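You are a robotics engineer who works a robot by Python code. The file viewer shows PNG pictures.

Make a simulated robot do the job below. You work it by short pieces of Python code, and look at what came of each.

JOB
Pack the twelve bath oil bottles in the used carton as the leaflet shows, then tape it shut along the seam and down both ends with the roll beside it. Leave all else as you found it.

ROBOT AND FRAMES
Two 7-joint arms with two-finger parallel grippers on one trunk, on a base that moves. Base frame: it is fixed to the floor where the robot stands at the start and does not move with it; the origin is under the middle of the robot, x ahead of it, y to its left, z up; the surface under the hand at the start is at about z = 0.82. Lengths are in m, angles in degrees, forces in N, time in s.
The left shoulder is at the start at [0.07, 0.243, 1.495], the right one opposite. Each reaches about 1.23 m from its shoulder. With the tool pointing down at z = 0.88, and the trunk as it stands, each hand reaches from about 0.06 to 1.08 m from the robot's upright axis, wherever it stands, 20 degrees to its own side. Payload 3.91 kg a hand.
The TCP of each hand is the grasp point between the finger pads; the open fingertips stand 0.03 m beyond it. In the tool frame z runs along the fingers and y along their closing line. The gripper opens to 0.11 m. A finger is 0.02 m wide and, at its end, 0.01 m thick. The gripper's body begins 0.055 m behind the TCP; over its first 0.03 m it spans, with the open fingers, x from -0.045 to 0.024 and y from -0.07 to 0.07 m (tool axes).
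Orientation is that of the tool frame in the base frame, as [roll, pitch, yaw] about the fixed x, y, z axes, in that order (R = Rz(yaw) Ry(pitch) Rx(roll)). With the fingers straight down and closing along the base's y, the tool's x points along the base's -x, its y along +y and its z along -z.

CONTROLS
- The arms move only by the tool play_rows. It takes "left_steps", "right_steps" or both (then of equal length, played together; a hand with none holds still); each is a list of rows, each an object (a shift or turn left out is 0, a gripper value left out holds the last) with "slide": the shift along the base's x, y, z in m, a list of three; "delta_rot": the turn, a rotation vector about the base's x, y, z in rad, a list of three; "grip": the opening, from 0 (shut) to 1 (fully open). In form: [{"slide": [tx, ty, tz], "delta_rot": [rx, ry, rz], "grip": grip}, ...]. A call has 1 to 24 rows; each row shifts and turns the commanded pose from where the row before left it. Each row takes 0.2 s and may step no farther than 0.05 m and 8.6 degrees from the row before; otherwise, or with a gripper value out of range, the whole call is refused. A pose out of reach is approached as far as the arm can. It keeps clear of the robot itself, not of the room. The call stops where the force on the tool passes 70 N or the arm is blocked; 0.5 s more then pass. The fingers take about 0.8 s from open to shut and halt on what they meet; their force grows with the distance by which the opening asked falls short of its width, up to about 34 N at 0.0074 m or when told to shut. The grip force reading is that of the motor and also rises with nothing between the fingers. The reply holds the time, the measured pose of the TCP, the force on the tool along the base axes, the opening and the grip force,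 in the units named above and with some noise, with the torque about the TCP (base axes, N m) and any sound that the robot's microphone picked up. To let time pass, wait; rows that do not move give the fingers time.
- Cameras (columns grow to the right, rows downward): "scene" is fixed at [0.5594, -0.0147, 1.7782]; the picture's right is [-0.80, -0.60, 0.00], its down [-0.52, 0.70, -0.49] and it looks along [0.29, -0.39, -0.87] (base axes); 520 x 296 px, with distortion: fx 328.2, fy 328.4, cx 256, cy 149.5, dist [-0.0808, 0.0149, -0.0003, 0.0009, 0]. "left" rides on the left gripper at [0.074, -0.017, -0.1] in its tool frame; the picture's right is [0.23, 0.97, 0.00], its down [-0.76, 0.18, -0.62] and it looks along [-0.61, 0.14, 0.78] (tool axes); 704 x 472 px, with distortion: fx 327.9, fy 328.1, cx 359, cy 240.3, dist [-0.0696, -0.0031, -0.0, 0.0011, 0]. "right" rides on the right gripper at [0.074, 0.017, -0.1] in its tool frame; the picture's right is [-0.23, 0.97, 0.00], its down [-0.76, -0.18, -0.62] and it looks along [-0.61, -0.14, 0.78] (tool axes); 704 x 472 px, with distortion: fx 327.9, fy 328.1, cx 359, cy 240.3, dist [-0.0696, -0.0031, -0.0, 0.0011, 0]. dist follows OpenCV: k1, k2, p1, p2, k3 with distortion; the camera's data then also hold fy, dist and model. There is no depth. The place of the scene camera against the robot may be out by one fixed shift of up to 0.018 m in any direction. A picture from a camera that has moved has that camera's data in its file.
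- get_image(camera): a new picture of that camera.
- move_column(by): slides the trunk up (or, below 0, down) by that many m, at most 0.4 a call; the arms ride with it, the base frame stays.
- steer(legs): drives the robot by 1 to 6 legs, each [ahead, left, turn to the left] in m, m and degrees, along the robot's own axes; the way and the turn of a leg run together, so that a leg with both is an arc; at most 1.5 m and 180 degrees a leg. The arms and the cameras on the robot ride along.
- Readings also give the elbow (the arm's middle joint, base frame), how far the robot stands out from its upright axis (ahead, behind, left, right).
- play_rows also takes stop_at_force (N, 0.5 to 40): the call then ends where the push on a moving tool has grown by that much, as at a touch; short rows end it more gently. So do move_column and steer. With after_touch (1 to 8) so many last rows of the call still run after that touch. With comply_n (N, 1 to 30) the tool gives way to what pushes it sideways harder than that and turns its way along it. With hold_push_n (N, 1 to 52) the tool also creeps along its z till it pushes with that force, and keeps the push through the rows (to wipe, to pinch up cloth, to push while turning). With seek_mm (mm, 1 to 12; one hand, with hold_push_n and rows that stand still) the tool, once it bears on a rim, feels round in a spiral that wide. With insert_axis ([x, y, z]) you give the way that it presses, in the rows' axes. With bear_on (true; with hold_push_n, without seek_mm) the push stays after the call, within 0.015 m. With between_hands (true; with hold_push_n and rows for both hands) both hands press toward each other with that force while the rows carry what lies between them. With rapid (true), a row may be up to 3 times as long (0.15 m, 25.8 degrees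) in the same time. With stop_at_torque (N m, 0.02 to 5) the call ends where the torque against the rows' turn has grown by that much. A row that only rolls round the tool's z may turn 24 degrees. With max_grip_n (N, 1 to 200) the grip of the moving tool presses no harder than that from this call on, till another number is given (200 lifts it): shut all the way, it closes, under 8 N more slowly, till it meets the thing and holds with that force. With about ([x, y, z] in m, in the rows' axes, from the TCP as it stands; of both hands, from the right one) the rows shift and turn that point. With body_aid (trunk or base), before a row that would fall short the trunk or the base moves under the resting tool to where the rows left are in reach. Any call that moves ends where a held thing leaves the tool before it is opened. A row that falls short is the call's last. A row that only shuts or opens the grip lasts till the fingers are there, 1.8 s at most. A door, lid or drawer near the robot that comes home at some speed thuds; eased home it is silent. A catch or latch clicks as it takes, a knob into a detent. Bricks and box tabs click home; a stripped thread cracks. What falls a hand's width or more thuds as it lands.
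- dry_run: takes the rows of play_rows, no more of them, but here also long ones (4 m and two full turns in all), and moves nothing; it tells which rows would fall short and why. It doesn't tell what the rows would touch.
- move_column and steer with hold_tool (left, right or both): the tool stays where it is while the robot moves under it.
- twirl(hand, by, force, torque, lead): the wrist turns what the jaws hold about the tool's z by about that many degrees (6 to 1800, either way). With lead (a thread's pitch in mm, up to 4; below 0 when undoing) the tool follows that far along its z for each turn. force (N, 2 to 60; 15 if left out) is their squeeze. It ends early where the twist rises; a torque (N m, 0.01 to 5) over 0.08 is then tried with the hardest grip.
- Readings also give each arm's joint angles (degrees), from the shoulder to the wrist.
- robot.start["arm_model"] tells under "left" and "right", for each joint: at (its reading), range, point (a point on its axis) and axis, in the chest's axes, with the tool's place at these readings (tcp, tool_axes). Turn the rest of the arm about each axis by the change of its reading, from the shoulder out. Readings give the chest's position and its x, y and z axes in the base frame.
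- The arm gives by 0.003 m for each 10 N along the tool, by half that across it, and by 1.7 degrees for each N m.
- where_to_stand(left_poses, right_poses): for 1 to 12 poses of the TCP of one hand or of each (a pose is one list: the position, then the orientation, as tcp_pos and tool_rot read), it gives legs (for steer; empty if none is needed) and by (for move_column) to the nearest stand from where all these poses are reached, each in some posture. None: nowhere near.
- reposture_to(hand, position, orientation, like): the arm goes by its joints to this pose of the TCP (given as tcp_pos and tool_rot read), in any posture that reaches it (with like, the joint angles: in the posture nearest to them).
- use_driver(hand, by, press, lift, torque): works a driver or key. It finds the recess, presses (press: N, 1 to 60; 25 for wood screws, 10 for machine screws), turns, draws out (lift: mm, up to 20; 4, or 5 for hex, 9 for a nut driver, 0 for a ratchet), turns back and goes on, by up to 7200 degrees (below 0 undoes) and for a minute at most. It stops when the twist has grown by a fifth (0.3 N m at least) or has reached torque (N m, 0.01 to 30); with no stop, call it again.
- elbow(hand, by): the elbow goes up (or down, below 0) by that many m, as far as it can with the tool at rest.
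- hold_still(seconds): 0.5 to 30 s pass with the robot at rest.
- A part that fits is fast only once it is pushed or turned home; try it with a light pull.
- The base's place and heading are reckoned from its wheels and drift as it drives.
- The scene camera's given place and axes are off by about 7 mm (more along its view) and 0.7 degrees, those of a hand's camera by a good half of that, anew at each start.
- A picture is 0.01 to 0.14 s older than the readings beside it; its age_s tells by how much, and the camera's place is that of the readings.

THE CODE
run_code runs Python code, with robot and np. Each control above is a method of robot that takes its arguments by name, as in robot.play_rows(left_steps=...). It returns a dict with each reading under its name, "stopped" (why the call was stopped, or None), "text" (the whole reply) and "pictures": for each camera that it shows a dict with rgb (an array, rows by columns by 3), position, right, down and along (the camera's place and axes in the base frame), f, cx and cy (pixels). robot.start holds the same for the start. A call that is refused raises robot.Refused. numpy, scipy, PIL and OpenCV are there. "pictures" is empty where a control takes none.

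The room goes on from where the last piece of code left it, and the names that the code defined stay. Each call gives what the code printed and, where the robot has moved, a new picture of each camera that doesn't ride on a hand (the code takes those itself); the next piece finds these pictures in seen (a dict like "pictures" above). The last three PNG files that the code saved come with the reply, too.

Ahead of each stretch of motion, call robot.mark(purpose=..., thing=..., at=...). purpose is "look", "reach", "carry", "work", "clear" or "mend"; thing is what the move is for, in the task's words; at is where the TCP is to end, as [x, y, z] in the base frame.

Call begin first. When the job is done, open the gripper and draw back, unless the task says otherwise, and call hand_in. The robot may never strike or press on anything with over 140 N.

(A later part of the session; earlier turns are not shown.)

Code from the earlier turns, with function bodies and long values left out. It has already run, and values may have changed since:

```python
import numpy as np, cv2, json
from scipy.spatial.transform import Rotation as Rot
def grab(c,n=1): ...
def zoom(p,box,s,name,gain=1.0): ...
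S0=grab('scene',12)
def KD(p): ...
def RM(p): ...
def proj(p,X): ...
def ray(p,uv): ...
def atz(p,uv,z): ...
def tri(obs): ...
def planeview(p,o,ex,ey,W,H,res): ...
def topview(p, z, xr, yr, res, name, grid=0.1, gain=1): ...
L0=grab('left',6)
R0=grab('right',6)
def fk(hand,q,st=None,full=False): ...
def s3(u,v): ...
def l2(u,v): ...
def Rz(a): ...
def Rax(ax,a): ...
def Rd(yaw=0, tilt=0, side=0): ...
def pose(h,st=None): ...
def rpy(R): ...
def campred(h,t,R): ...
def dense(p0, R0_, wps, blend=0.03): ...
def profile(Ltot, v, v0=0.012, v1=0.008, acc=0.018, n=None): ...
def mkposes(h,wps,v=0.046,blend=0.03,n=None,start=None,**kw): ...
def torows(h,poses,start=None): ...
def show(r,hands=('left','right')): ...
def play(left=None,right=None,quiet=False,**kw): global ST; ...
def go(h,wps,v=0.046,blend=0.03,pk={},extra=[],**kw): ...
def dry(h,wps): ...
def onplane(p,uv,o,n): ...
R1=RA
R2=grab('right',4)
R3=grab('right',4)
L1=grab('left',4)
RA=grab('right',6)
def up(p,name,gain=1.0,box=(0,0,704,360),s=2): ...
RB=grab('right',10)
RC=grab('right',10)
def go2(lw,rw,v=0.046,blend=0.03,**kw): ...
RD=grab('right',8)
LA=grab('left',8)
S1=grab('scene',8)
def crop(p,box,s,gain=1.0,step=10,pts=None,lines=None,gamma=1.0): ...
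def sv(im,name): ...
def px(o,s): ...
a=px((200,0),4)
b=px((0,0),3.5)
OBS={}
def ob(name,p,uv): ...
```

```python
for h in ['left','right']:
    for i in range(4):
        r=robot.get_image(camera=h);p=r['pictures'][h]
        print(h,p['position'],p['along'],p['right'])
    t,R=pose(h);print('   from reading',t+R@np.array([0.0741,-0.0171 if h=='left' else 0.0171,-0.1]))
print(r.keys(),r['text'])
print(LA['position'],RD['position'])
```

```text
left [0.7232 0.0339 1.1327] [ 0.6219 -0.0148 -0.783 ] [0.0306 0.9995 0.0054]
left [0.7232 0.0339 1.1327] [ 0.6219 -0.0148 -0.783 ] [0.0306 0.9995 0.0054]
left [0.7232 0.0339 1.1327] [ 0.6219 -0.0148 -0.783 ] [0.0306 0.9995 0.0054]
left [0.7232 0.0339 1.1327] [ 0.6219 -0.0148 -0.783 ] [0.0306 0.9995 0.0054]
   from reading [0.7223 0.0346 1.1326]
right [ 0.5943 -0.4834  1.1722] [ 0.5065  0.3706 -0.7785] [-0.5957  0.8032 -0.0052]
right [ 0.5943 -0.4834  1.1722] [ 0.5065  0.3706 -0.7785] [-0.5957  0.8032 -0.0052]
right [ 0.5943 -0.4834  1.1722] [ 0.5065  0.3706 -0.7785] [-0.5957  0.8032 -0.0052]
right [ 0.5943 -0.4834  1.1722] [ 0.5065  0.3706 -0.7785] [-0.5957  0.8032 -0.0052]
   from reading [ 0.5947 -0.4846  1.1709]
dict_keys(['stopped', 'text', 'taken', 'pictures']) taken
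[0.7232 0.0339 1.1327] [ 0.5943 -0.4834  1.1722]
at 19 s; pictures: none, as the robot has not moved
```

```python
from scipy.optimize import least_squares
for nm,p,cam in [('S0',S0,'scene'),('S1',S1,'scene'),('L0',L0,'left'),('L1',L1,'left'),('LA',LA,'left'),('R0',R0,'right'),('R1',R1,'right'),('R2',R2,'right'),('R3',R3,'right'),('RA',RA,'right'),('RB',RB,'right'),('RC',RC,'right'),('RD',RD,'right')]:
    p['cam']=cam;p['nm']=nm;p['pre']=nm in('L0','R0','R1','R2')
def obs(p,o,s,d):
    f=px(o,s)
    for k,v in d.items(): ob(k,p,f(*v))
obs(RD,(130,0),4.5,dict(G1=(1128,388),G3=(596,382),G4=(392,666),B1=(813,728),P1=(578,930),P2=(146,868),P3=(158,1133),G2=(848,45)))
obs(RC,(130,0),3.5,dict(G4=(974,308),P1=(1251,408),P2=(910,641),B2=(1139,655),P3=(1036,847),B1=(1336,38)))
obs(R3,(380,40),4,dict(B4=(237,662),P4=(168,984),G2=(889,468),G3=(906,751),B1=(1228,720),P1=(1149,953),B3=(515,869)))
obs(R2,(260,90),3.5,dict(B4=(300,342),P4=(180,629),B3=(495,602),G3=(821,587),G1=(1182,342)))
obs(S0,(250,95),10,dict(P3=(147,150),P2=(381,215),B2=(235,303),G4=(530,390),P1=(340,457),B1=(498,621),G3=(703,532),G2=(884,667),G1=(723,800),B3=(867,384),P4=(1013,241),B4=(1135,461)))
obs(S0,(90,180),9,dict(D1f=(748,427),D1n=(1000,855),D2f=(492,468),D2s3=(578,587),D2s2=(674,722),D2s1=(773,860),D2n=(879,997),D3f=(551,648),D4f=(309,480),D4n=(572,872),D5f=(252,660),D5s3=(312,790),D5s2=(390,955),padR=(603,36)))
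obs(L1,(0,0),3.5,dict(D5f=(1141,513),padR=(55,591),padL=(1038,996)))
obs(LA,(0,0),4,dict(cobNL=(587,188),cobFL=(550,752),cotNL=(272,310),cotFL=(311,998),cfLN=(224,590)))
obs(RD,(260,130),5,dict(cobFR=(316,362),cotFR=(272,637),cotNR=(1000,346),cfRF=(120,763),cfRN=(1035,413),cibFL=(646,850)))
obs(RC,(480,0),5,dict(cobFR=(247,412),cotFR=(540,600),cfRF=(617,732),cfFR=(646,1082),cibFL=(1017,675)))
obs(S0,(175,125),9,dict(citFL=(233,516),citFR=(815,260),cibFR=(808,393),citNR=(1040,655),citNL=(420,945),cfFL=(148,317),cfFR=(770,55),cfRF=(934,115),cfRN=(1181,512),cfNR=(1150,708),cfNL=(464,1040),cfLF=(68,491),cfLN=(264,955)))
FING={'left':[((1,-1),px((200,0),4)(124,615)),((-1,-1),px((200,0),4)(124,770)),((1,1),px((200,0),4)(1104,826)),((-1,1),px((200,0),4)(1040,946))],
      'right':[((1,-1),px((130,0),3.5)(409,726)),((-1,-1),px((130,0),3.5)(463,830)),((1,1),px((130,0),3.5)(1241,550)),((-1,1),px((130,0),3.5)(1241,680))]}
def nominal(h):
    s=-1 if h=='left' else 1; az=np.radians(13.0); tl=np.radians(38.57)
    e=np.array([np.cos(az),s*np.sin(az),0]); z=np.array([0,0,1.])
    al=-np.sin(tl)*e+np.cos(tl)*z; dn=-np.cos(tl)*e-np.sin(tl)*z
    return 0.076*e-0.1*z,np.array([np.cross(dn,al),dn,al])
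print(nominal('left'),nominal('right'))
CAMT={h:nominal(h) for h in('left','right')}
def corr(p,c):
    q=dict(p);M=RM(p); q['position']=p['position']+M.T@c[:3]; M2=Rot.from_rotvec(c[3:6]).as_matrix()@M
    q['right'],q['down'],q['along']=M2; return q
def cartonpt(n,C):
    cx,cy,yaw,L,W,H,z0,Fl,aN,aF,aL,aR=C; t=0.003
    u=np.array([np.cos(yaw),np.sin(yaw),0]);v=np.array([np.sin(yaw),-np.cos(yaw),0]);z=np.array([0,0,1.]);o=np.array([cx,cy,z0])
    sg={'L':1,'R':-1,'F':1,'N':-1}
    if n[1]=='f':
        fl,e=n[2],n[3];ang={'N':aN,'F':aF,'L':aL,'R':aR}[fl]
        if fl in 'NF': return o+sg[e]*(L/2-t*0.5)*u+sg[fl]*(W/2-t/2+Fl*np.sin(ang))*v+(H+Fl*np.cos(ang))*z
        return o+sg[e]*(W/2-t)*v+sg[fl]*(L/2-t/2+Fl*np.sin(ang))*u+(H+Fl*np.cos(ang))*z
    i=t if n[1]=='i' else 0
    return o+sg[n[3]]*(W/2-i)*v+sg[n[4]]*(L/2-i)*u+(H if n[2]=='t' else i)*z
def BA(verbose=True):
    global CORR,PTS,CART,IMC
    ims={p['nm']:p for v in OBS.values() for p,_ in v if p['cam']!='scene'}; imn=list(ims)
    pn=[n for n in OBS if n[0]!='c']
    x0={'left':np.zeros(6),'right':np.zeros(6),'scene':np.zeros(6),'drift':np.zeros(3),'fw':np.array([0.008,0.03]),'z':np.array([0.885,0.92]),
        'C':np.array([0.78,-0.27,np.radians(64),0.21,0.16,0.1,0.82,0.08,.4,.6,.3,.3])}
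    for n in imn:x0['i'+n]=np.zeros(6)
    for n in pn:
        x0[n]=tri(OBS[n])[0] if len(OBS[n])>1 else atz(OBS[n][0][0],[OBS[n][0][1]],0.885 if n[0]=='D' else 0.97)[0]
    keys=list(x0);idx=np.cumsum([0]+[len(x0[k]) for k in keys])
    def un(x): return {k:x[idx[i]:idx[i+1]] for i,k in enumerate(keys)}
    def res(x,rep=False):
        V=un(x);r=[];cams={'scene':corr(S0,V['scene'])}
        for n in imn:
            p=ims[n];q=corr(p,V[p['cam']]+V['i'+n])
            if p.get('pre'):
                Rr=Rz(np.degrees(V['drift'][2]));q['position']=Rr@q['position']+np.r_[V['drift'][:2],0]
                for k in('right','down','along'):q[k]=Rr@q[k]
            cams[n]=q; r+=[V['i'+n][:3]/0.0005,V['i'+n][3:]/np.radians(0.12)]
        by={}
        for n,v in OBS.items():
            X=cartonpt(n,V['C']) if n[0]=='c' else V[n]
            for p,uv in v: by.setdefault('scene' if p['cam']=='scene' else p['nm'],[]).append((n,X,uv))
            if n[0]=='D': r.append([(X[2]-V['z'][0])/0.0005])
            if n[0] in 'GBP' and len(n)==2: r.append([(X[2]-V['z'][1])/0.0003])
            if n=='padL': r.append([(X[2]-V['padR'][2])/0.0005])
        for k,l in by.items():
            e=proj(cams[k],[a[1] for a in l])-np.array([a[2] for a in l]); sg=np.array([(0.35 if k=='scene' else 0.6)*(2 if a[0][0]=='c' else 1) for a in l])
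            r.append((e/sg[:,None]).ravel())
            if rep: print(k,{a[0]:np.round(ee,1).tolist() for a,ee in zip(l,e) if np.abs(ee).max()>1.0},'rms',np.sqrt((e**2).mean()).round(2))
        for h in('left','right'):
            q=corr(campred(h,np.zeros(3),np.eye(3)),V[h])
            e=proj(q,[[s[0]*V['fw'][0],s[1]*0.055,V['fw'][1]] for s,_ in FING[h]])-np.array([u for _,u in FING[h]])
            r+=[e.ravel()/1.0,V[h][:3]/0.003,V[h][3:]/np.radians(0.4)]
            if rep: print(h,'fing',e.round(1).tolist())
        r+=[V['scene'][:3]/0.012,V['scene'][3:]/np.radians(0.7),V['drift']/[0.005,0.005,0.005],[(V['fw'][1]-0.03)/0.001]]
        return np.concatenate([np.ravel(a) for a in r])
    s=least_squares(res,np.concatenate([x0[k] for k in keys]),x_scale=0.001,loss='soft_l1',f_scale=2)
    V=un(s.x);res(s.x,verbose)
    CORR={k:V[k] for k in('left','right','scene')};PTS={n:V[n] for n in pn};CART=V['C'];IMC={n:V['i'+n] for n in imn}
    if verbose:
        for k in('left','right','scene'):print(k,V[k][:3]*1000,np.degrees(V[k][3:]))
        print('drift',V['drift'],'fw',V['fw'],'z',V['z']);print('carton',CART[:2],np.degrees(CART[2]),CART[3:8],np.degrees(CART[8:]))
    return V
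V=BA()
for n in sorted(PTS):print(n,PTS[n])
```

```text
(array([ 0.0741, -0.0171, -0.1   ]), array([[ 0.225 ,  0.9744, -0.    ],
       [-0.7618,  0.1759, -0.6235],
       [-0.6075,  0.1403,  0.7818]])) (array([ 0.0741,  0.0171, -0.1   ]), array([[-0.225 ,  0.9744,  0.    ],
       [-0.7618, -0.1759, -0.6235],
       [-0.6075, -0.1403,  0.7818]]))
LA {'D5s3': [0.0, 1.1], 'D5s2': [1.0, -0.9], 'cobNL': [1.9, 0.6], 'cobFL': [-0.1, 1.7], 'cotNL': [-1.2, -0.7]} rms 0.65
L1 {} rms 0.25
scene {'cibFR': [-0.1, 1.1], 'citNL': [1.2, 0.3], 'cfNL': [1.1, -0.3]} rms 0.36
RD {'cotNR': [1.4, -0.5], 'cibFL': [1.4, 0.2]} rms 0.56
R2 {} rms 0.12
R3 {} rms 0.35
RC {'cobFR': [1.2, 0.9], 'cotFR': [-1.0, 1.4], 'cfRF': [0.4, -1.2], 'cfFR': [-0.8, -1.6]} rms 0.72
left fing [[0.3, 0.6], [0.2, -0.3], [-0.1, -0.7], [-0.7, 0.2]]
right fing [[-0.1, -0.5], [0.1, -0.0], [0.0, 0.8], [0.1, 0.4]]
left [ 0.8149 -3.0183  1.1872] [ 0.1183 -0.376   0.2357]
right [-1.9582 -2.1939 -3.0931] [-0.3058  0.1535 -0.0178]
scene [ 5.5156  9.2839 13.6529] [ 0.3201 -0.1457  0.3959]
drift [-0.0005 -0.0008 -0.0008] fw [0.0093 0.0297] z [0.8837 0.9138]
carton [ 0.7752 -0.2688] 63.61322008955215 [0.206  0.1529 0.1034 0.8215 0.0782] [33.7105 29.9045 32.0501 28.5222]
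B1 [ 0.7162 -0.4501  0.9137]
B2 [ 0.8414 -0.4933  0.9138]
B3 [ 0.6708 -0.5876  0.9137]
B4 [ 0.5931 -0.6143  0.9138]
D1f [ 0.8759 -0.0761  0.8839]
D1n [ 0.735  -0.0303  0.8837]
D2f [ 0.9292 -0.0185  0.8837]
D2n [0.7359 0.0197 0.8837]
D2s1 [0.7829 0.0106 0.8837]
D2s2 [0.8326 0.0008 0.8837]
D2s3 [ 0.8827 -0.0096  0.8836]
D3f [0.8763 0.0078 0.8837]
D3n [0.7354 0.0536 0.8837]
D4f [0.9715 0.0192 0.8839]
D4n [0.827  0.0484 0.8837]
D5f [0.9443 0.0653 0.8837]
D5n [0.7597 0.1293 0.8837]
D5s1 [0.8049 0.1125 0.8837]
D5s2 [0.8535 0.097  0.8838]
D5s3 [0.9003 0.0803 0.8836]
G1 [ 0.6326 -0.4407  0.9138]
G2 [ 0.6185 -0.5053  0.9136]
G3 [ 0.6839 -0.5125  0.9139]
G4 [ 0.7512 -0.5218  0.9138]
P1 [ 0.7841 -0.4666  0.9138]
P2 [ 0.8247 -0.548   0.9138]
P3 [ 0.8981 -0.5245  0.9137]
P4 [ 0.6615 -0.6618  0.9138]
padL [1.0205 0.0616 0.9722]
padR [ 0.959  -0.1277  0.9722]
at 19 s; pictures: none, as the robot has not moved
```

```python
def cc(p): return corr(p,CORR[p['cam']]+(IMC.get(p['nm'],0) if 'nm' in p else 0))
NIM=[0]
def shot(cam,n=6):
    p=grab(cam,n);NIM[0]+=1;p['cam']=cam;p['nm']=f'{cam[0]}{NIM[0]}';return p
def toolof(p):
    o,M=CAMT[p['cam']];R=RM(p).T@M; return p['position']-R@o,R
LT=corr(campred('left',np.zeros(3),np.eye(3)),CORR['left']);RT=corr(campred('right',np.zeros(3),np.eye(3)),CORR['right'])
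print('body corners at z=-.055',onplane(LT,[l2(218,562),l2(1178,685)],[0,0,-0.055],np.array([0,0,1.])))
print('body corners at x=.024',onplane(LT,[l2(218,562),l2(1178,685),l2(104,722),l2(1262,856),l2(130,762),l2(1240,872)],[0.024,0,0],np.array([1.,0,0])))
print('finger outline at x=.01',onplane(LT,[l2(430,304),l2(365,360),l2(330,367),l2(280,430),l2(195,520),l2(172,520),l2(115,585),l2(65,660)],[0.01,0,0],np.array([1.,0,0])))
print(toolof(LA)[0],pose('left')[0])
sv(crop(cc(L1),(0,120,300,420),4,2.0,gamma=0.7),'a.png')
```

```text
body corners at z=-.055 [[ 0.0221 -0.0534 -0.055 ]
 [ 0.0256  0.0506 -0.055 ]]
body corners at x=.024 [[ 0.024  -0.0522 -0.0565]
 [ 0.024   0.0528 -0.0536]
 [ 0.024  -0.0519 -0.0734]
 [ 0.024   0.0511 -0.0742]
 [ 0.024  -0.0483 -0.076 ]
 [ 0.024   0.047  -0.0758]]
finger outline at x=.01 [[ 0.01   -0.0612  0.0277]
 [ 0.01   -0.0639  0.0029]
 [ 0.01   -0.0682 -0.0012]
 [ 0.01   -0.0672 -0.0197]
 [ 0.01   -0.0679 -0.0397]
 [ 0.01   -0.0705 -0.0404]
 [ 0.01   -0.0705 -0.0513]
 [ 0.01   -0.0694 -0.0615]]
[0.799  0.0321 1.0326] [0.7981 0.0328 1.0324]
at 19 s; pictures: a.png
```

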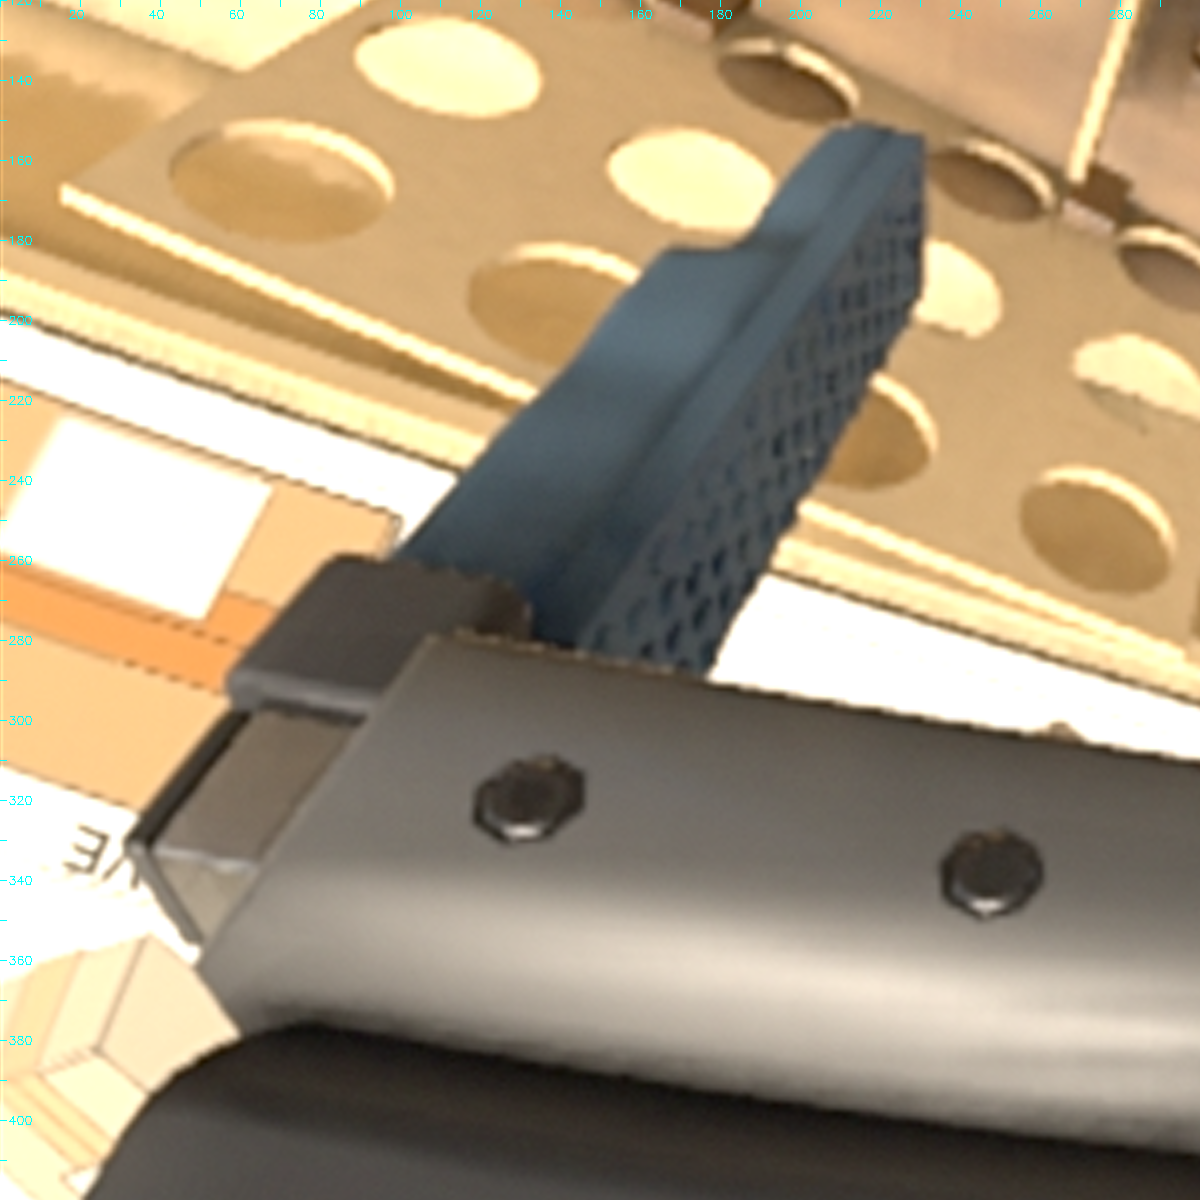

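```python
_pose0=pose
def pose(h,st=None):
    if st is not None: return _pose0(h,st)
    t,R=_pose0(h); p=robot.get_image(camera=h)['pictures'][h]; p['cam']=h; t2,R2_=toolof(p)
    return (t+t2)/2,Rot.from_matrix([R,R2_]).mean().as_matrix()
def linefit(P):
    P=np.array(P)[:,:2];c=P.mean(0);d=np.linalg.svd(P-c)[2][0];d*=np.sign(d[0]);return c,np.degrees(np.arctan2(d[1],d[0]))
c5,y5=linefit([PTS[k] for k in('D5n','D5s1','D5s2','D5s3','D5f')]);print(c5,y5)
robot.mark(purpose='reach',thing='first long divider strip',at=[c5[0],c5[1],0.89])
r=go('left',[([c5[0],c5[1],0.97],Rd(y5),0.032),([c5[0],c5[1],0.935],Rd(y5))])
LB=shot('left');print(toolof(LB)[0])
sv(crop(cc(LB),(200,0,560,320),3.5,1.3,pts=[PTS[k] for k in('D5n','D5s1','D5s2','D5s3','D5f','D4n','D4f','D3f','D2f','D2s3')]),'a.png')
```

```text
[0.8525 0.0969] -19.027917870136278
t 20.7 stopped: None
  left [0.8522, 0.0958, 0.9323] [-179.7, -0.1, 160.7] F [-0.5, 0.1, -0.8] T [0.0, -0.03, -0.03] w 0.0316 0.0 q [29.0, 43.0, -55.2, 110.3, 47.6, -90.9, 54.1] elb [0.6766, 0.5709, 1.1423] lat 0.708
   ["left joints allow a turn about the tool's z of: [240.0, -170.0]", 'stops so far: 1']
[0.8516 0.0957 0.9331]
at 21 s; pictures: scene, a.png
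```

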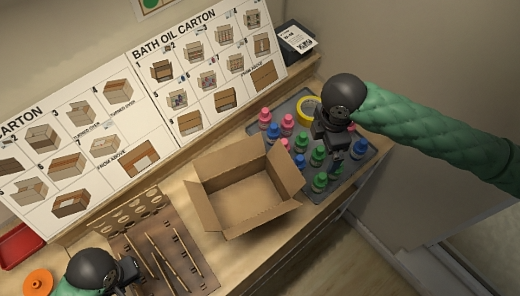

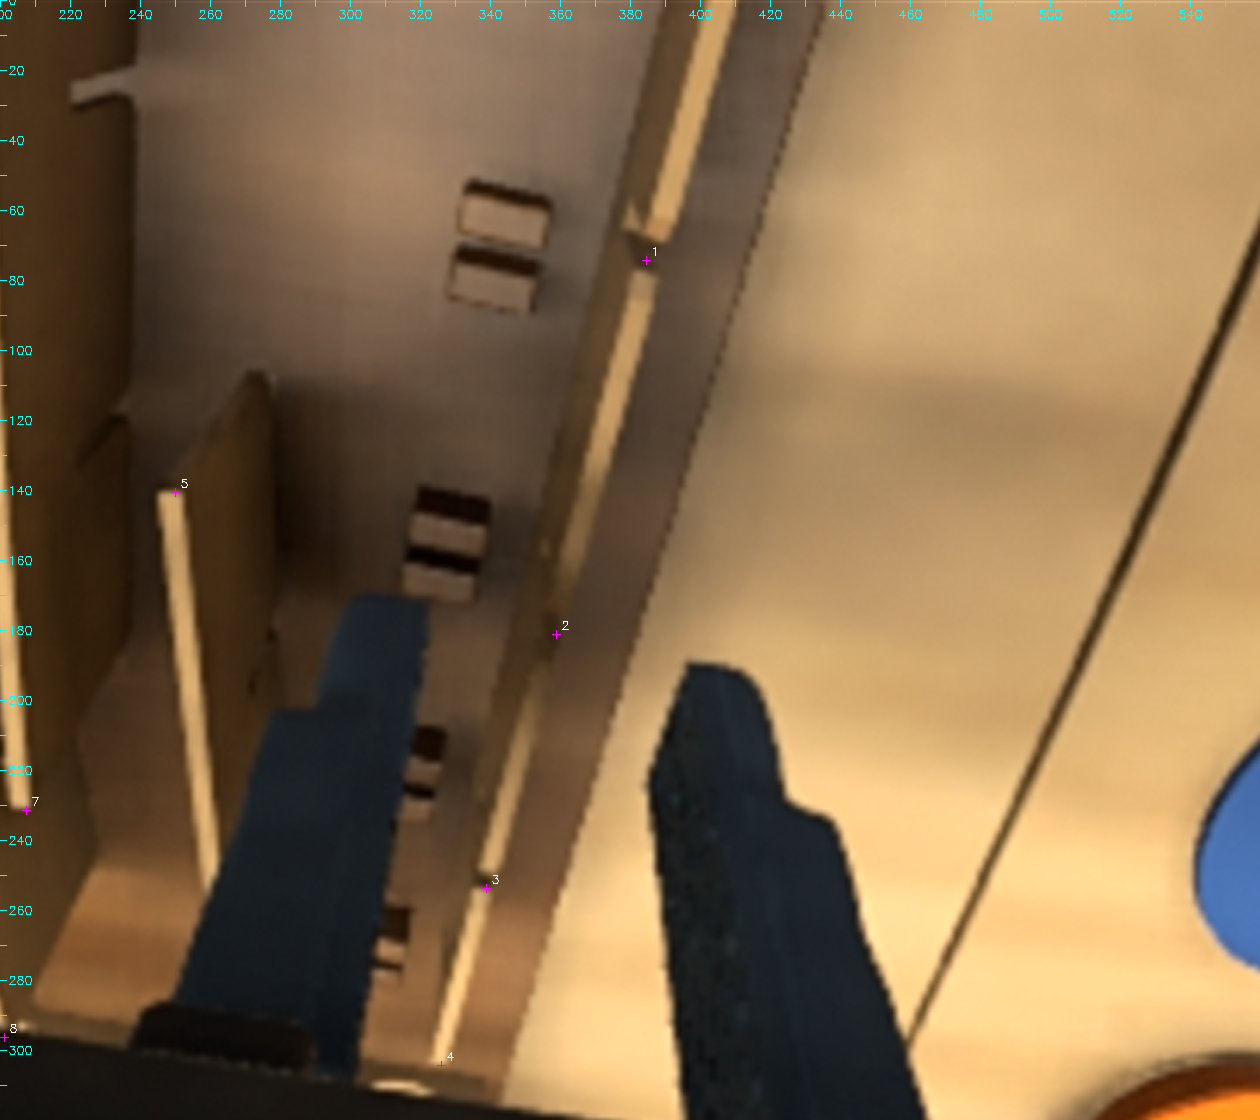

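```python
obs(LB,(200,0),3.5,dict(D5s1=(648,255),D5s3=(487,882),D5f=(437,1066),D4n=(171,492),D3f=(19,808)))
robot.mark(purpose='reach',thing='first long divider strip',at=[0.853,0.097,0.89])
r=go('left',[([0.8530,0.0968,0.889],Rd(y5))],v=0.025,extra=[{'grip':0.0}])
LG=shot('left');GP=pose('left')
robot.mark(purpose='carry',thing='first long divider strip',at=[0.798,-0.280,0.89])
sv(crop(cc(LG),(200,0,560,320),3.5,1.3,pts=[PTS[k] for k in('D5n','D5s1','D5s2','D5s3','D5f','D4n','D4f','D3f','D2f','D2s3')]),'a.png');print(GP)
```

```text
t 22.6 stopped: None
  left [0.8525, 0.0978, 0.8902] [179.8, 0.2, 160.7] F [-0.8, -0.5, -0.2] T [-0.02, 0.02, -0.02] w 0.002 34.1 q [28.0, 42.2, -57.0, 106.7, 45.2, -87.3, 53.1] elb [0.6674, 0.5691, 1.1357] lat 0.704
   ["left joints allow a turn about the tool's z of: [240.0, -170.0]", 'stops so far: 1']
(array([0.8526, 0.0978, 0.8912]), array([[-0.9441,  0.3296,  0.0049],
       [ 0.3296,  0.9441,  0.0027],
       [-0.0038,  0.0041, -1.    ]]))
at 23 s; pictures: scene, a.png
```

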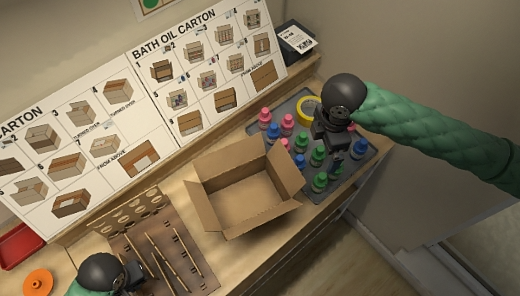

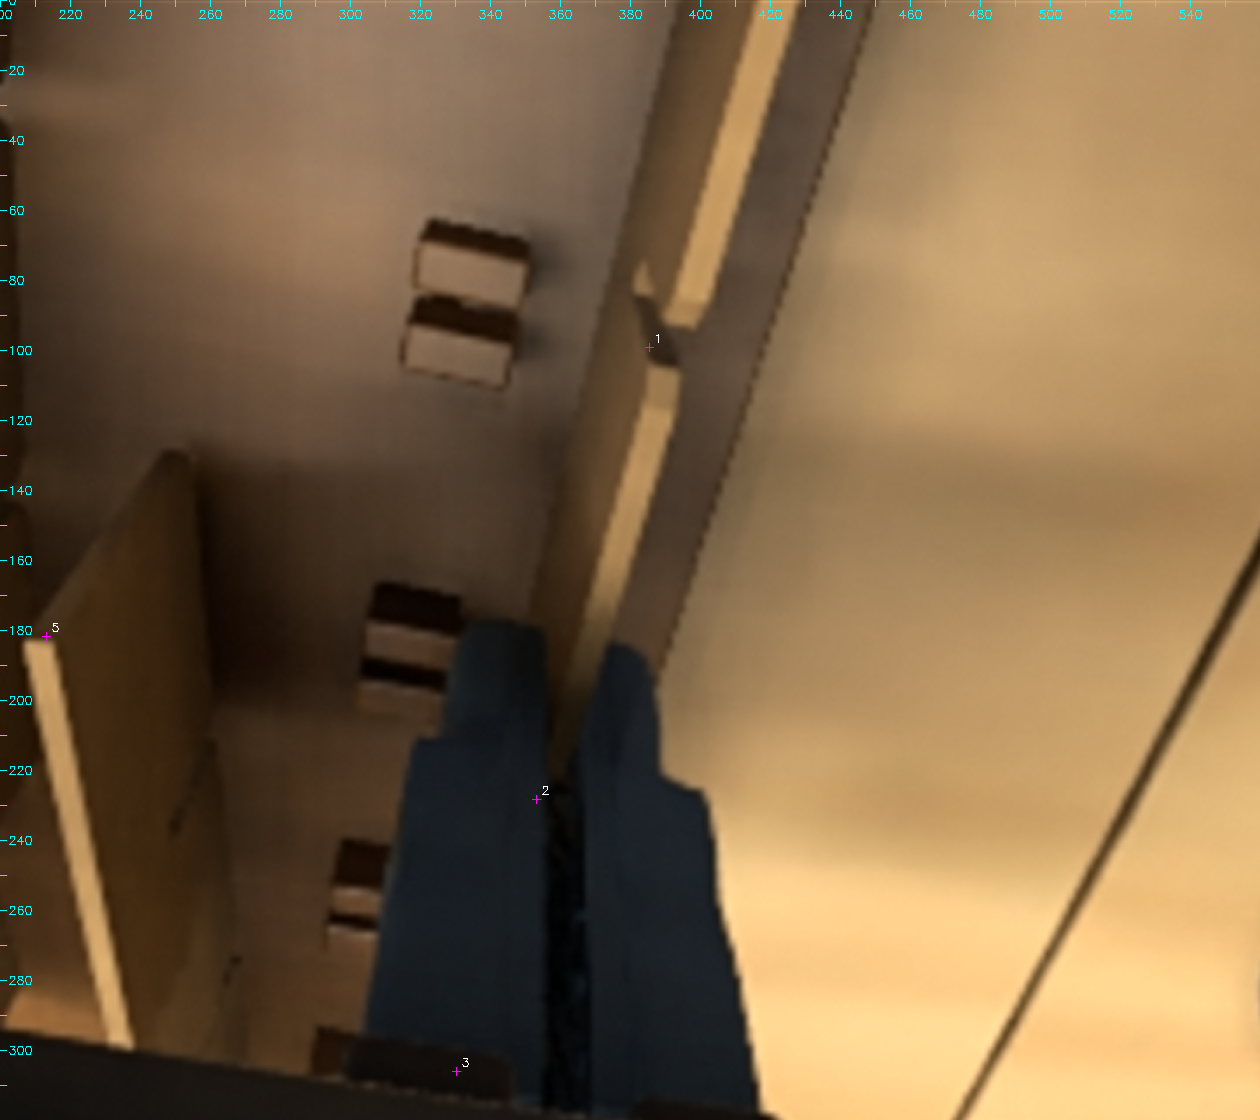

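```python
f=px((200,0),3.5)
print('slot1 in tool',onplane(LT,[f(691,303),f(657,407)],[0,0,GP[0][2]-0.8837],np.array([0,0,1.])))
def cframe():
    y=CART[2];return np.r_[CART[:2],0],np.array([np.cos(y),np.sin(y),0]),np.array([np.sin(y),-np.cos(y),0]),np.degrees(y)
def cp(u,v,z):
    o,U,Vv,y=cframe();return o+u*U+v*Vv+[0,0,z]
def cuv(X):
    o,U,Vv,y=cframe();X=np.array(X)-o;return np.stack([X@U,X@Vv,X[...,2]],-1)
def cwire():
    g=lambda *n:[cartonpt(k,CART) for k in n]
    return [g('cibNL','cibFL','cibFR','cibNR','cibNL'),g('citNL','citFL','citFR','citNR','citNL'),g('cibFR','citFR'),g('cibNR','citNR'),g('cibFL','citFL'),g('cibNL','citNL'),g('cfFL','cfFR'),g('cfNL','cfNR'),g('cfRN','cfRF'),g('cfLN','cfLF')]
YL=cframe()[3]-180
wp=[([0.8526,0.0978,0.975],Rd(y5)),([0.835,0.03,1.075],Rd(-45)),(cp(0.03,0.0255,1.08),Rd(YL+5)),(cp(0,0.0255,1.06),Rd(YL)),(cp(0,0.0255,1.03),Rd(YL))]
dry('left',wp)
r=go('left',wp,blend=0.04)
LC_=shot('left');RE=shot('right');print(cuv(toolof(LC_)[0]))
sv(crop(cc(LC_),(100,0,620,340),2.6,1.2,lines=cwire()),'a.png')
sv(crop(cc(RE),(240,130,560,340),4,1.4,lines=cwire()),'b.png')
```

```text
slot1 in tool [[0.0546 0.0005 0.0075]
 [0.0453 0.0002 0.0075]]
every row is in reach
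t 26.7 stopped: None
  left [0.7996, -0.2817, 1.0293] [-179.9, -0.2, 64.1] F [0.0, 0.0, 0.3] T [-0.02, 0.01, 0.03] w 0.0021 33.4 q [56.2, 10.5, -76.9, 89.7, 56.4, -95.0, -21.8] elb [0.7959, 0.2259, 1.2037] lat 0.398
   ["left joints allow a turn about the tool's z of: [150.0, -220.0]", 'stops so far: 1']
[-0.0016  0.0263  1.0297]
at 27 s; pictures: scene, a.png, b.png
```

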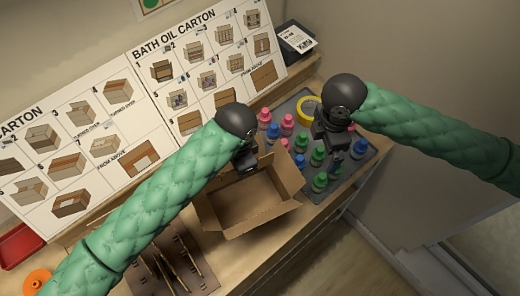

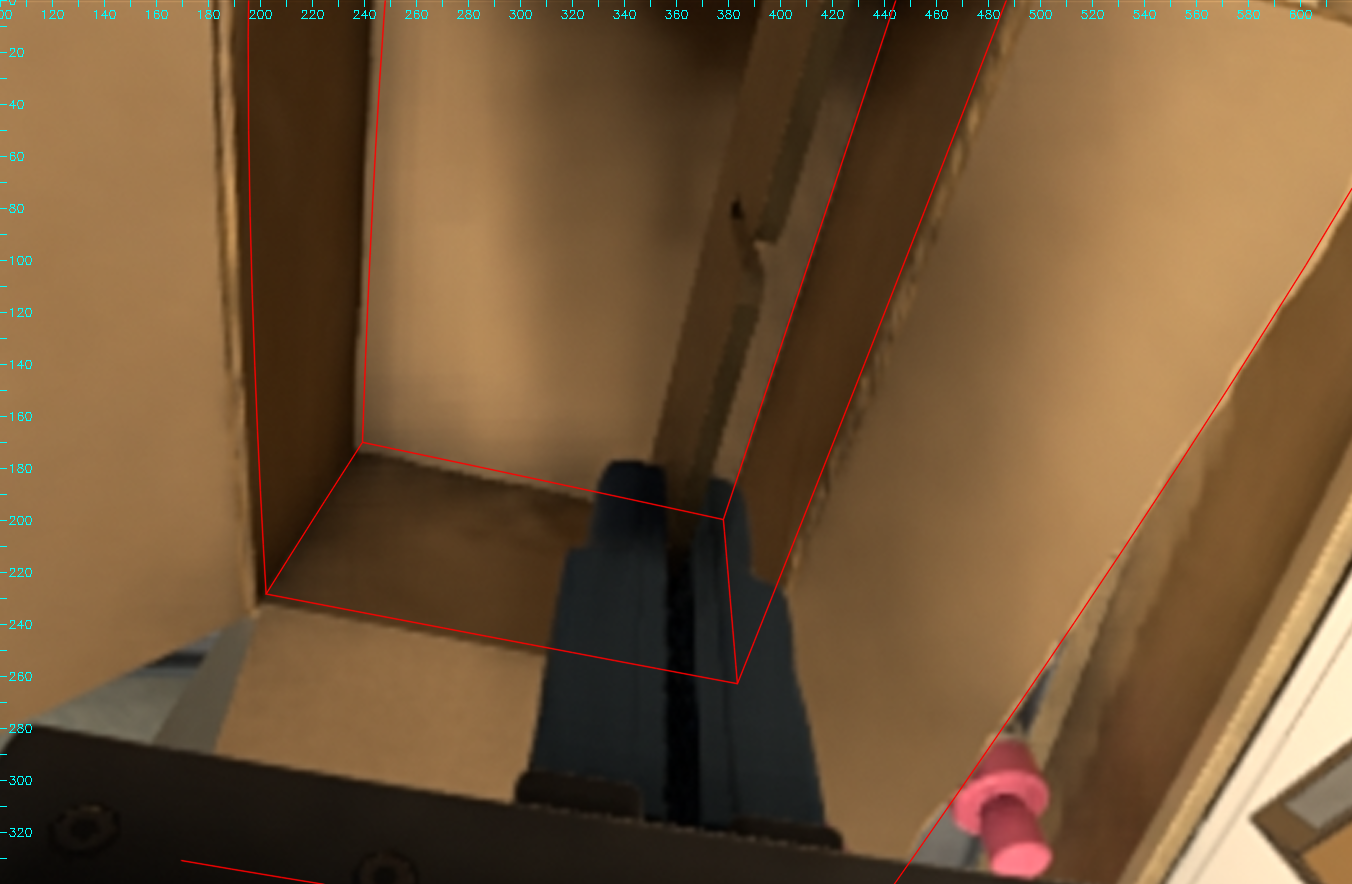

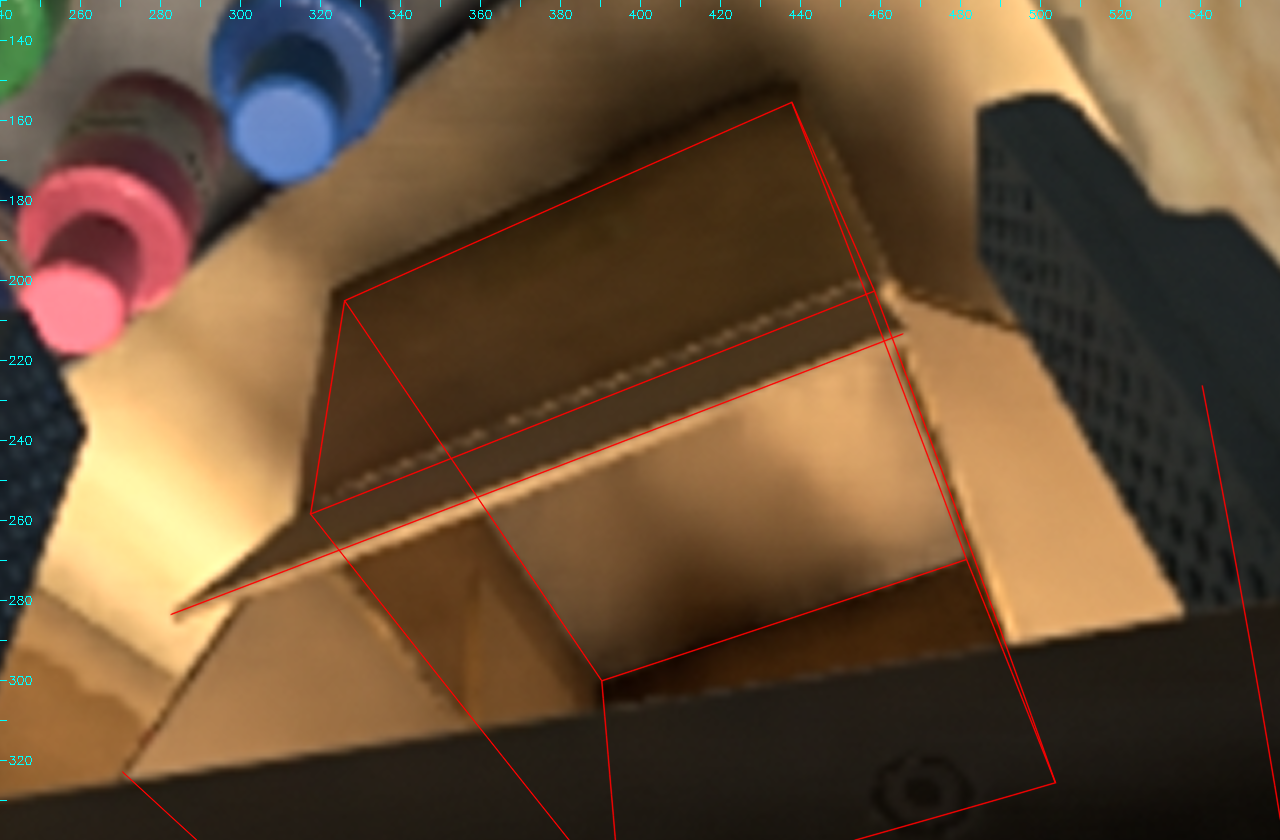

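```python
f=px((100,0),2.6)
for nm,pts,z in [('nearfloor',[(372,5),(356,448)],0.8245),('rightfloor',[(358,451),(590,503)],0.8245),('farfloor',[(888,5),(737,470)],0.8245),('neartop',[(235,5),(256,600)],0.926),('righttop',[(258,603),(543,657)],0.923),('fartop',[(1003,5),(787,570)],0.926)]:
    print(nm,cuv(atz(cc(LC_),[f(*q) for q in pts],z)).tolist())
sv(crop(cc(LC_),(150,0,520,300),3.6,1.5),'a.png')
```

```text
nearfloor [[0.04732357499306376, -0.07714673550181396, 0.8245], [-0.10325792857355882, -0.07575064219052065, 0.8245]]
rightfloor [[-0.10440682749948345, -0.07493309670295155, 0.8245], [-0.10579140807057281, 0.018781327228392077, 0.8245]]
farfloor [[0.08343304035503053, 0.07185652580216387, 0.8245], [-0.07682600498800472, 0.07261324446405797, 0.8245]]
neartop [[0.05074868727678318, -0.07565617814525773, 0.926], [-0.10228185856618681, -0.07605948584539267, 0.926]]
righttop [[-0.10594171564862791, -0.07678003004508294, 0.923], [-0.10588110065204849, 0.011532385835532991, 0.923]]
fartop [[0.08643831062954077, 0.0729529585881052, 0.926], [-0.05362852497945008, 0.07449120851956287, 0.926]]
at 27 s; pictures: a.png
```

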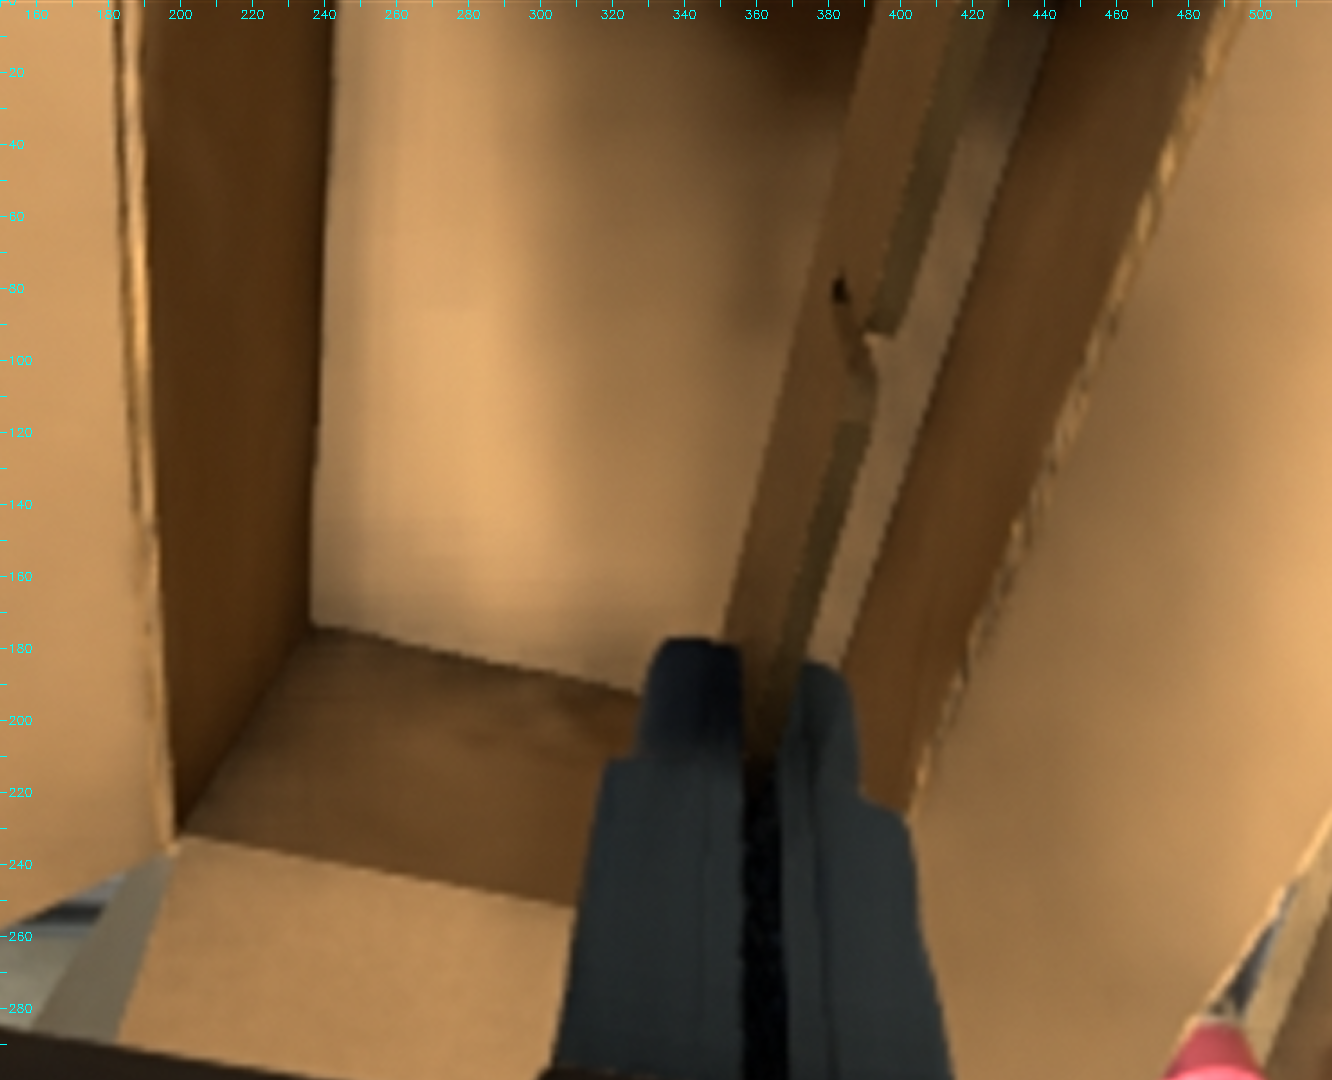

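```python
LOBS=[]
def lobs(p,o,s,d):
    f=px(o,s)
    for k,v in d.items():
        for q in v: LOBS.append((p,k,f(*q)))
lobs(LC_,(150,0),3.6,{'ibN':[(334,5),(322,320),(310,615)],'ibR':[(320,626),(480,659),(635,693)],'ibF':[(1050,35),(950,340),(845,665)],'itN':[(144,5),(153,400),(177,820)],'itR':[(185,836),(380,872),(570,906)],'itF':[(1213,5),(1050,400),(908,805)]})
obs(LC_,(100,0),2.6,dict(P3=(1020,858)))
lobs(RD,(260,130),5,{'ibL':[(660,846),(1105,699)],'ibF':[(503,640),(640,842)],'itF':[(322,710),(487,912)],'obR':[(325,358),(800,128)],'otR':[(320,617),(985,350)]})
lobs(RC,(480,0),5,{'ibF':[(750,578),(1010,672)],'ibL':[(1022,668),(1112,535)],'itF':[(705,653),(1112,814)],'obR':[(252,402),(445,5)],'otR':[(545,590),(880,8)]})
lobs(LA,(0,0),4,{'ibF':[(3,573),(210,645)],'itF':[(3,900),(252,989)],'obL':[(586,200),(551,740)],'otL':[(273,330),(310,985)]})
def cbasis(C):
    yaw=C[2];return np.array([C[0],C[1],C[6]]),np.array([np.cos(yaw),np.sin(yaw),0]),np.array([np.sin(yaw),-np.cos(yaw),0]),np.array([0,0,1.])
SG={'L':1,'R':-1,'F':1,'N':-1}
def cartonpt(n,C):
    cx,cy,yaw,L,W,H,z0,Fl,aN,aF,aL,aR,dH,tf=C; t=0.003; o,u,v,z=cbasis(C)
    if n[1]=='f':
        fl,e=n[2],n[3];ang={'N':aN,'F':aF,'L':aL,'R':aR}[fl]
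        if fl in 'NF': return o+SG[e]*(L/2-t*0.5)*u+SG[fl]*(W/2-t/2+Fl*np.sin(ang))*v+(H+dH+Fl*np.cos(ang))*z
        return o+SG[e]*(W/2-t)*v+SG[fl]*(L/2-t/2+Fl*np.sin(ang))*u+(H+Fl*np.cos(ang))*z
    i=t if n[1]=='i' else 0
    return o+SG[n[3]]*(W/2-i)*v+SG[n[4]]*(L/2-i)*u+(H+dH/2 if n[2]=='t' else (tf if i else 0))*z
def cline(k,C):
    if k[2] in 'NF': a,b=cartonpt('c'+k+'L',C),cartonpt('c'+k+'R',C);dz=C[12]/2
    else: a,b=cartonpt('c'+k[:2]+'N'+k[2],C),cartonpt('c'+k[:2]+'F'+k[2],C);dz=-C[12]/2
    if k[1]=='t': a=a+[0,0,dz];b=b+[0,0,dz]
    return a,b
def lres(cam,uv_rays,a,b):
    n=np.cross(a-cam['position'],b-cam['position']);n/=np.linalg.norm(n);return (uv_rays@RM(cam))@n*328
def camray(p,uv): return ray(p,[uv])[0]@RM(p).T
def BA(verbose=True):
    global CORR,PTS,CART,IMC
    ims={p['nm']:p for v in OBS.values() for p,_ in v if p['cam']!='scene'}; ims.update({p['nm']:p for p,_,_ in LOBS if p['cam']!='scene'}); imn=list(ims)
    pn=[n for n in OBS if n[0]!='c']; LR=[(p['nm'] if p['cam']!='scene' else 'scene',k,camray(p,uv)) for p,k,uv in LOBS]
    x0={'left':CORR['left'],'right':CORR['right'],'scene':CORR['scene'],'drift':np.zeros(3),'fw':np.array([0.009,0.03]),'z':np.array([0.885,0.914]),'C':np.r_[CART,0.003,0.003][:14]}
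    for n in imn:x0['i'+n]=np.zeros(6)
    for n in pn: x0[n]=PTS[n] if n in PTS else tri(OBS[n])[0]
    keys=list(x0);idx=np.cumsum([0]+[len(x0[k]) for k in keys])
    def un(x): return {k:x[idx[i]:idx[i+1]] for i,k in enumerate(keys)}
    def res(x,rep=False):
        V=un(x);r=[];cams={'scene':corr(S0,V['scene'])}
        for n in imn:
            p=ims[n];q=corr(p,V[p['cam']]+V['i'+n])
            if p.get('pre'):
                Rr=Rz(np.degrees(V['drift'][2]));q['position']=Rr@q['position']+np.r_[V['drift'][:2],0]
                for k in('right','down','along'):q[k]=Rr@q[k]
            cams[n]=q; r+=[V['i'+n][:3]/0.0006,V['i'+n][3:]/np.radians(0.15)]
        by={}
        for n,v in OBS.items():
            X=cartonpt(n,V['C']) if n[0]=='c' else V[n]
            for p,uv in v: by.setdefault('scene' if p['cam']=='scene' else p['nm'],[]).append((n,X,uv))
            if n[0]=='D': r.append([(X[2]-V['z'][0])/0.0005])
            if n[0] in 'GBP' and len(n)==2: r.append([(X[2]-V['z'][1])/0.0003])
            if n=='padL': r.append([(X[2]-V['padR'][2])/0.0005])
        for k,l in by.items():
            e=proj(cams[k],[a[1] for a in l])-np.array([a[2] for a in l]); sg=np.array([(0.35 if k=='scene' else 0.6)*((5 if a[0][1]=='f' else 3) if a[0][0]=='c' else 1) for a in l])
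            r.append((e/sg[:,None]).ravel())
            if rep: print(k,{a[0]:np.round(ee,1).tolist() for a,ee in zip(l,e) if np.abs(ee).max()>1.2},'rms',np.sqrt((e**2).mean()).round(2))
        CL={k:cline(k,V['C']) for k in set(k for _,k,_ in LR)}
        e=[lres(cams[n],d,*CL[k]) for n,k,d in LR]; r.append(np.array(e)/0.7)
        if rep: print([(n,k,round(float(x),1)) for (n,k,_),x in zip(LR,e) if abs(x)>0.9])
        for h in('left','right'):
            q=corr(campred(h,np.zeros(3),np.eye(3)),V[h])
            e=proj(q,[[s[0]*V['fw'][0],s[1]*0.055,V['fw'][1]] for s,_ in FING[h]])-np.array([u for _,u in FING[h]])
            r+=[e.ravel()/1.0,V[h][:3]/0.003,V[h][3:]/np.radians(0.4)]
            if rep: print(h,'fing',e.round(1).tolist())
        r+=[V['scene'][:3]/0.012,V['scene'][3:]/np.radians(0.7),V['drift']/[0.005,0.005,0.005],[(V['fw'][1]-0.03)/0.001],(V['C'][12:14]-0.003)/0.002]
        return np.concatenate([np.ravel(a) for a in r])
    s=least_squares(res,np.concatenate([x0[k] for k in keys]),x_scale=0.001,loss='soft_l1',f_scale=2,max_nfev=12)
    V=un(s.x);res(s.x,verbose)
    CORR={k:V[k] for k in('left','right','scene')};PTS={n:V[n] for n in pn};CART=V['C'];IMC={n:V['i'+n] for n in imn}
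    if verbose:
        for k in('left','right','scene'):print(k,V[k][:3]*1000,np.degrees(V[k][3:]))
        print({n:(np.round(v[:3]*1000,1).tolist(),np.round(np.degrees(v[3:]),2).tolist()) for n,v in IMC.items()})
        print('drift',V['drift'],'fw',V['fw'],'z',V['z']);print('carton',CART[:2],np.degrees(CART[2]),CART[3:8],np.degrees(CART[8:12]),CART[12:])
    return V
import time;t0=time.time();V=BA();print(time.time()-t0)
print(cuv(toolof(LC_)[0]),cuv(pose('left')[0]))
```

```text
LA {'cobNL': [1.6, 0.1], 'cobFL': [0.0, 2.8], 'cotNL': [-3.1, -1.0], 'cotFL': [0.1, 3.1], 'cfLN': [0.2, -2.2]} rms 1.01
L1 {} rms 0.27
scene {'citNL': [1.5, 0.3], 'cfNL': [1.5, -0.4]} rms 0.35
l1 {} rms 0.32
RD {'cobFR': [-1.4, 0.3], 'cotFR': [-2.5, 1.0], 'cotNR': [1.4, -0.9], 'cfRF': [-1.9, 1.6]} rms 0.88
R2 {} rms 0.13
R3 {} rms 0.35
RC {'cobFR': [-0.8, 2.0], 'cotFR': [-2.1, 3.7]} rms 1.12
l3 {} rms 0.74
[('l3', 'ibN', 1.2), ('l3', 'ibF', -1.3), ('l3', 'itF', 2.8), ('l3', 'itF', -1.4), ('RD', 'obR', 2.3), ('RC', 'itF', -1.3), ('LA', 'obL', 1.1), ('LA', 'otL', -1.4)]
left fing [[0.7, 1.0], [0.5, 0.1], [-0.6, -0.8], [-1.1, 0.1]]
right fing [[-0.2, -0.3], [0.0, 0.2], [0.0, 0.7], [0.1, 0.3]]
left [ 0.4604 -2.7879  0.6943] [ 0.0235 -0.5038  0.1381]
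right [-2.2588 -2.3719 -3.0315] [-0.2626  0.0581 -0.1089]
scene [ 5.9885  9.6973 13.9488] [ 0.3098 -0.1335  0.4165]
{'LA': ([0.2, 0.2, -1.0], [0.01, -0.03, 0.04]), 'L1': ([-0.3, -0.2, -0.0], [-0.01, 0.08, 0.01]), 'l1': ([-0.0, 0.1, 0.2], [0.02, -0.03, 0.0]), 'RD': ([-0.5, -0.3, -0.5], [-0.01, -0.0, 0.03]), 'R2': ([-0.0, -0.0, 0.0], [0.01, 0.01, 0.02]), 'R3': ([0.5, -0.4, -0.2], [-0.16, -0.09, -0.02]), 'RC': ([-0.1, -0.2, 0.4], [-0.02, 0.09, 0.01]), 'l3': ([0.3, -0.4, -0.3], [-0.08, -0.13, -0.09])}
drift [-0.0009 -0.0007 -0.0006] fw [0.0093 0.0297] z [0.8842 0.914 ]
carton [ 0.7749 -0.2697] 63.81628870181507 [0.2063 0.1546 0.1041 0.8216 0.0765] [34.4241 29.3824 32.4038 27.9476] [0.0022 0.005 ]
13.318942308425903
[-0.0008  0.0262  1.0297] [-0.0004  0.0268  1.0295]
at 27 s; pictures: none, as the robot has not moved
```

```python
print('board',tri([(cc(LA),px((200,0),4)(692,505)),(cc(LB),px((200,0),3.5)(258,372)),(cc(LG),px((200,0),3.5)(176,452))]))
YL=cframe()[3]-180
def straight(h,tgt,R=None,step=0.005):
    p,R0_=pose(h);R=R0_ if R is None else R
    n=max(1,int(np.ceil(np.linalg.norm(np.array(tgt)-p)/step)))
    return torows(h,mkposes(h,[(tgt,R)],n=n,v=1,v0=1,v1=1,start=(p,R0_)),start=(p,R0_))
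r=go('left',[(cp(0.0,0.0253,0.996),Rd(YL))],v=0.03)
print(cuv(pose('left')[0]))
r=play(left=straight('left',cp(0.0,0.0253,0.884),Rd(YL),0.005),stop_at_force=3)
print(cuv(pose('left')[0]))
LD=shot('left');S2=shot('scene')
sv(crop(cc(LD),(0,0,704,340),2,1.4,lines=cwire()),'a.png')
sv(crop(cc(S2),(175,125,315,250),9,1.2,lines=cwire()),'b.png')
```

```text
board (array([0.8266, 0.0484, 0.8302]), [0.0004, 0.0001, 0.0003])
t 27.6 stopped: None
  left [0.7999, -0.2794, 0.9953] [-179.9, 0.3, 63.6] F [-0.5, -0.3, -0.5] T [-0.02, -0.02, 0.0] w 0.0021 34.3 q [54.6, 10.5, -77.8, 87.9, 54.9, -92.2, -23.5] elb [0.7861, 0.228, 1.1904] lat 0.398
   ["left joints allow a turn about the tool's z of: [150.0, -220.0]", 'stops so far: 1']
[0.0018 0.0265 0.9954]
t 32.9 stopped: stopped in row 23 (left hand): the force on the tool changed by as much as was asked; the commanded pose now lies on the row's line, as far along as the tool got
  left [0.7956, -0.2788, 0.8888] [-179.9, 0.1, 63.6] F [0.0, 0.8, 1.0] T [-0.05, 0.03, 0.0] w 0.0022 33.4 q [50.3, 8.9, -81.2, 79.8, 50.8, -84.4, -26.4] elb [0.7607, 0.2259, 1.1542] lat 0.390
   ["left joints allow a turn about the tool's z of: [150.0, -210.0]", 'stops so far: 1', "stopped in row 23 (left hand): the force on the tool changed by as much as was asked; the commanded pose now lies on the row's line, as far along as the tool got"]
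[0.0006 0.023  0.889 ]
at 33 s; pictures: scene, a.png, b.png
```

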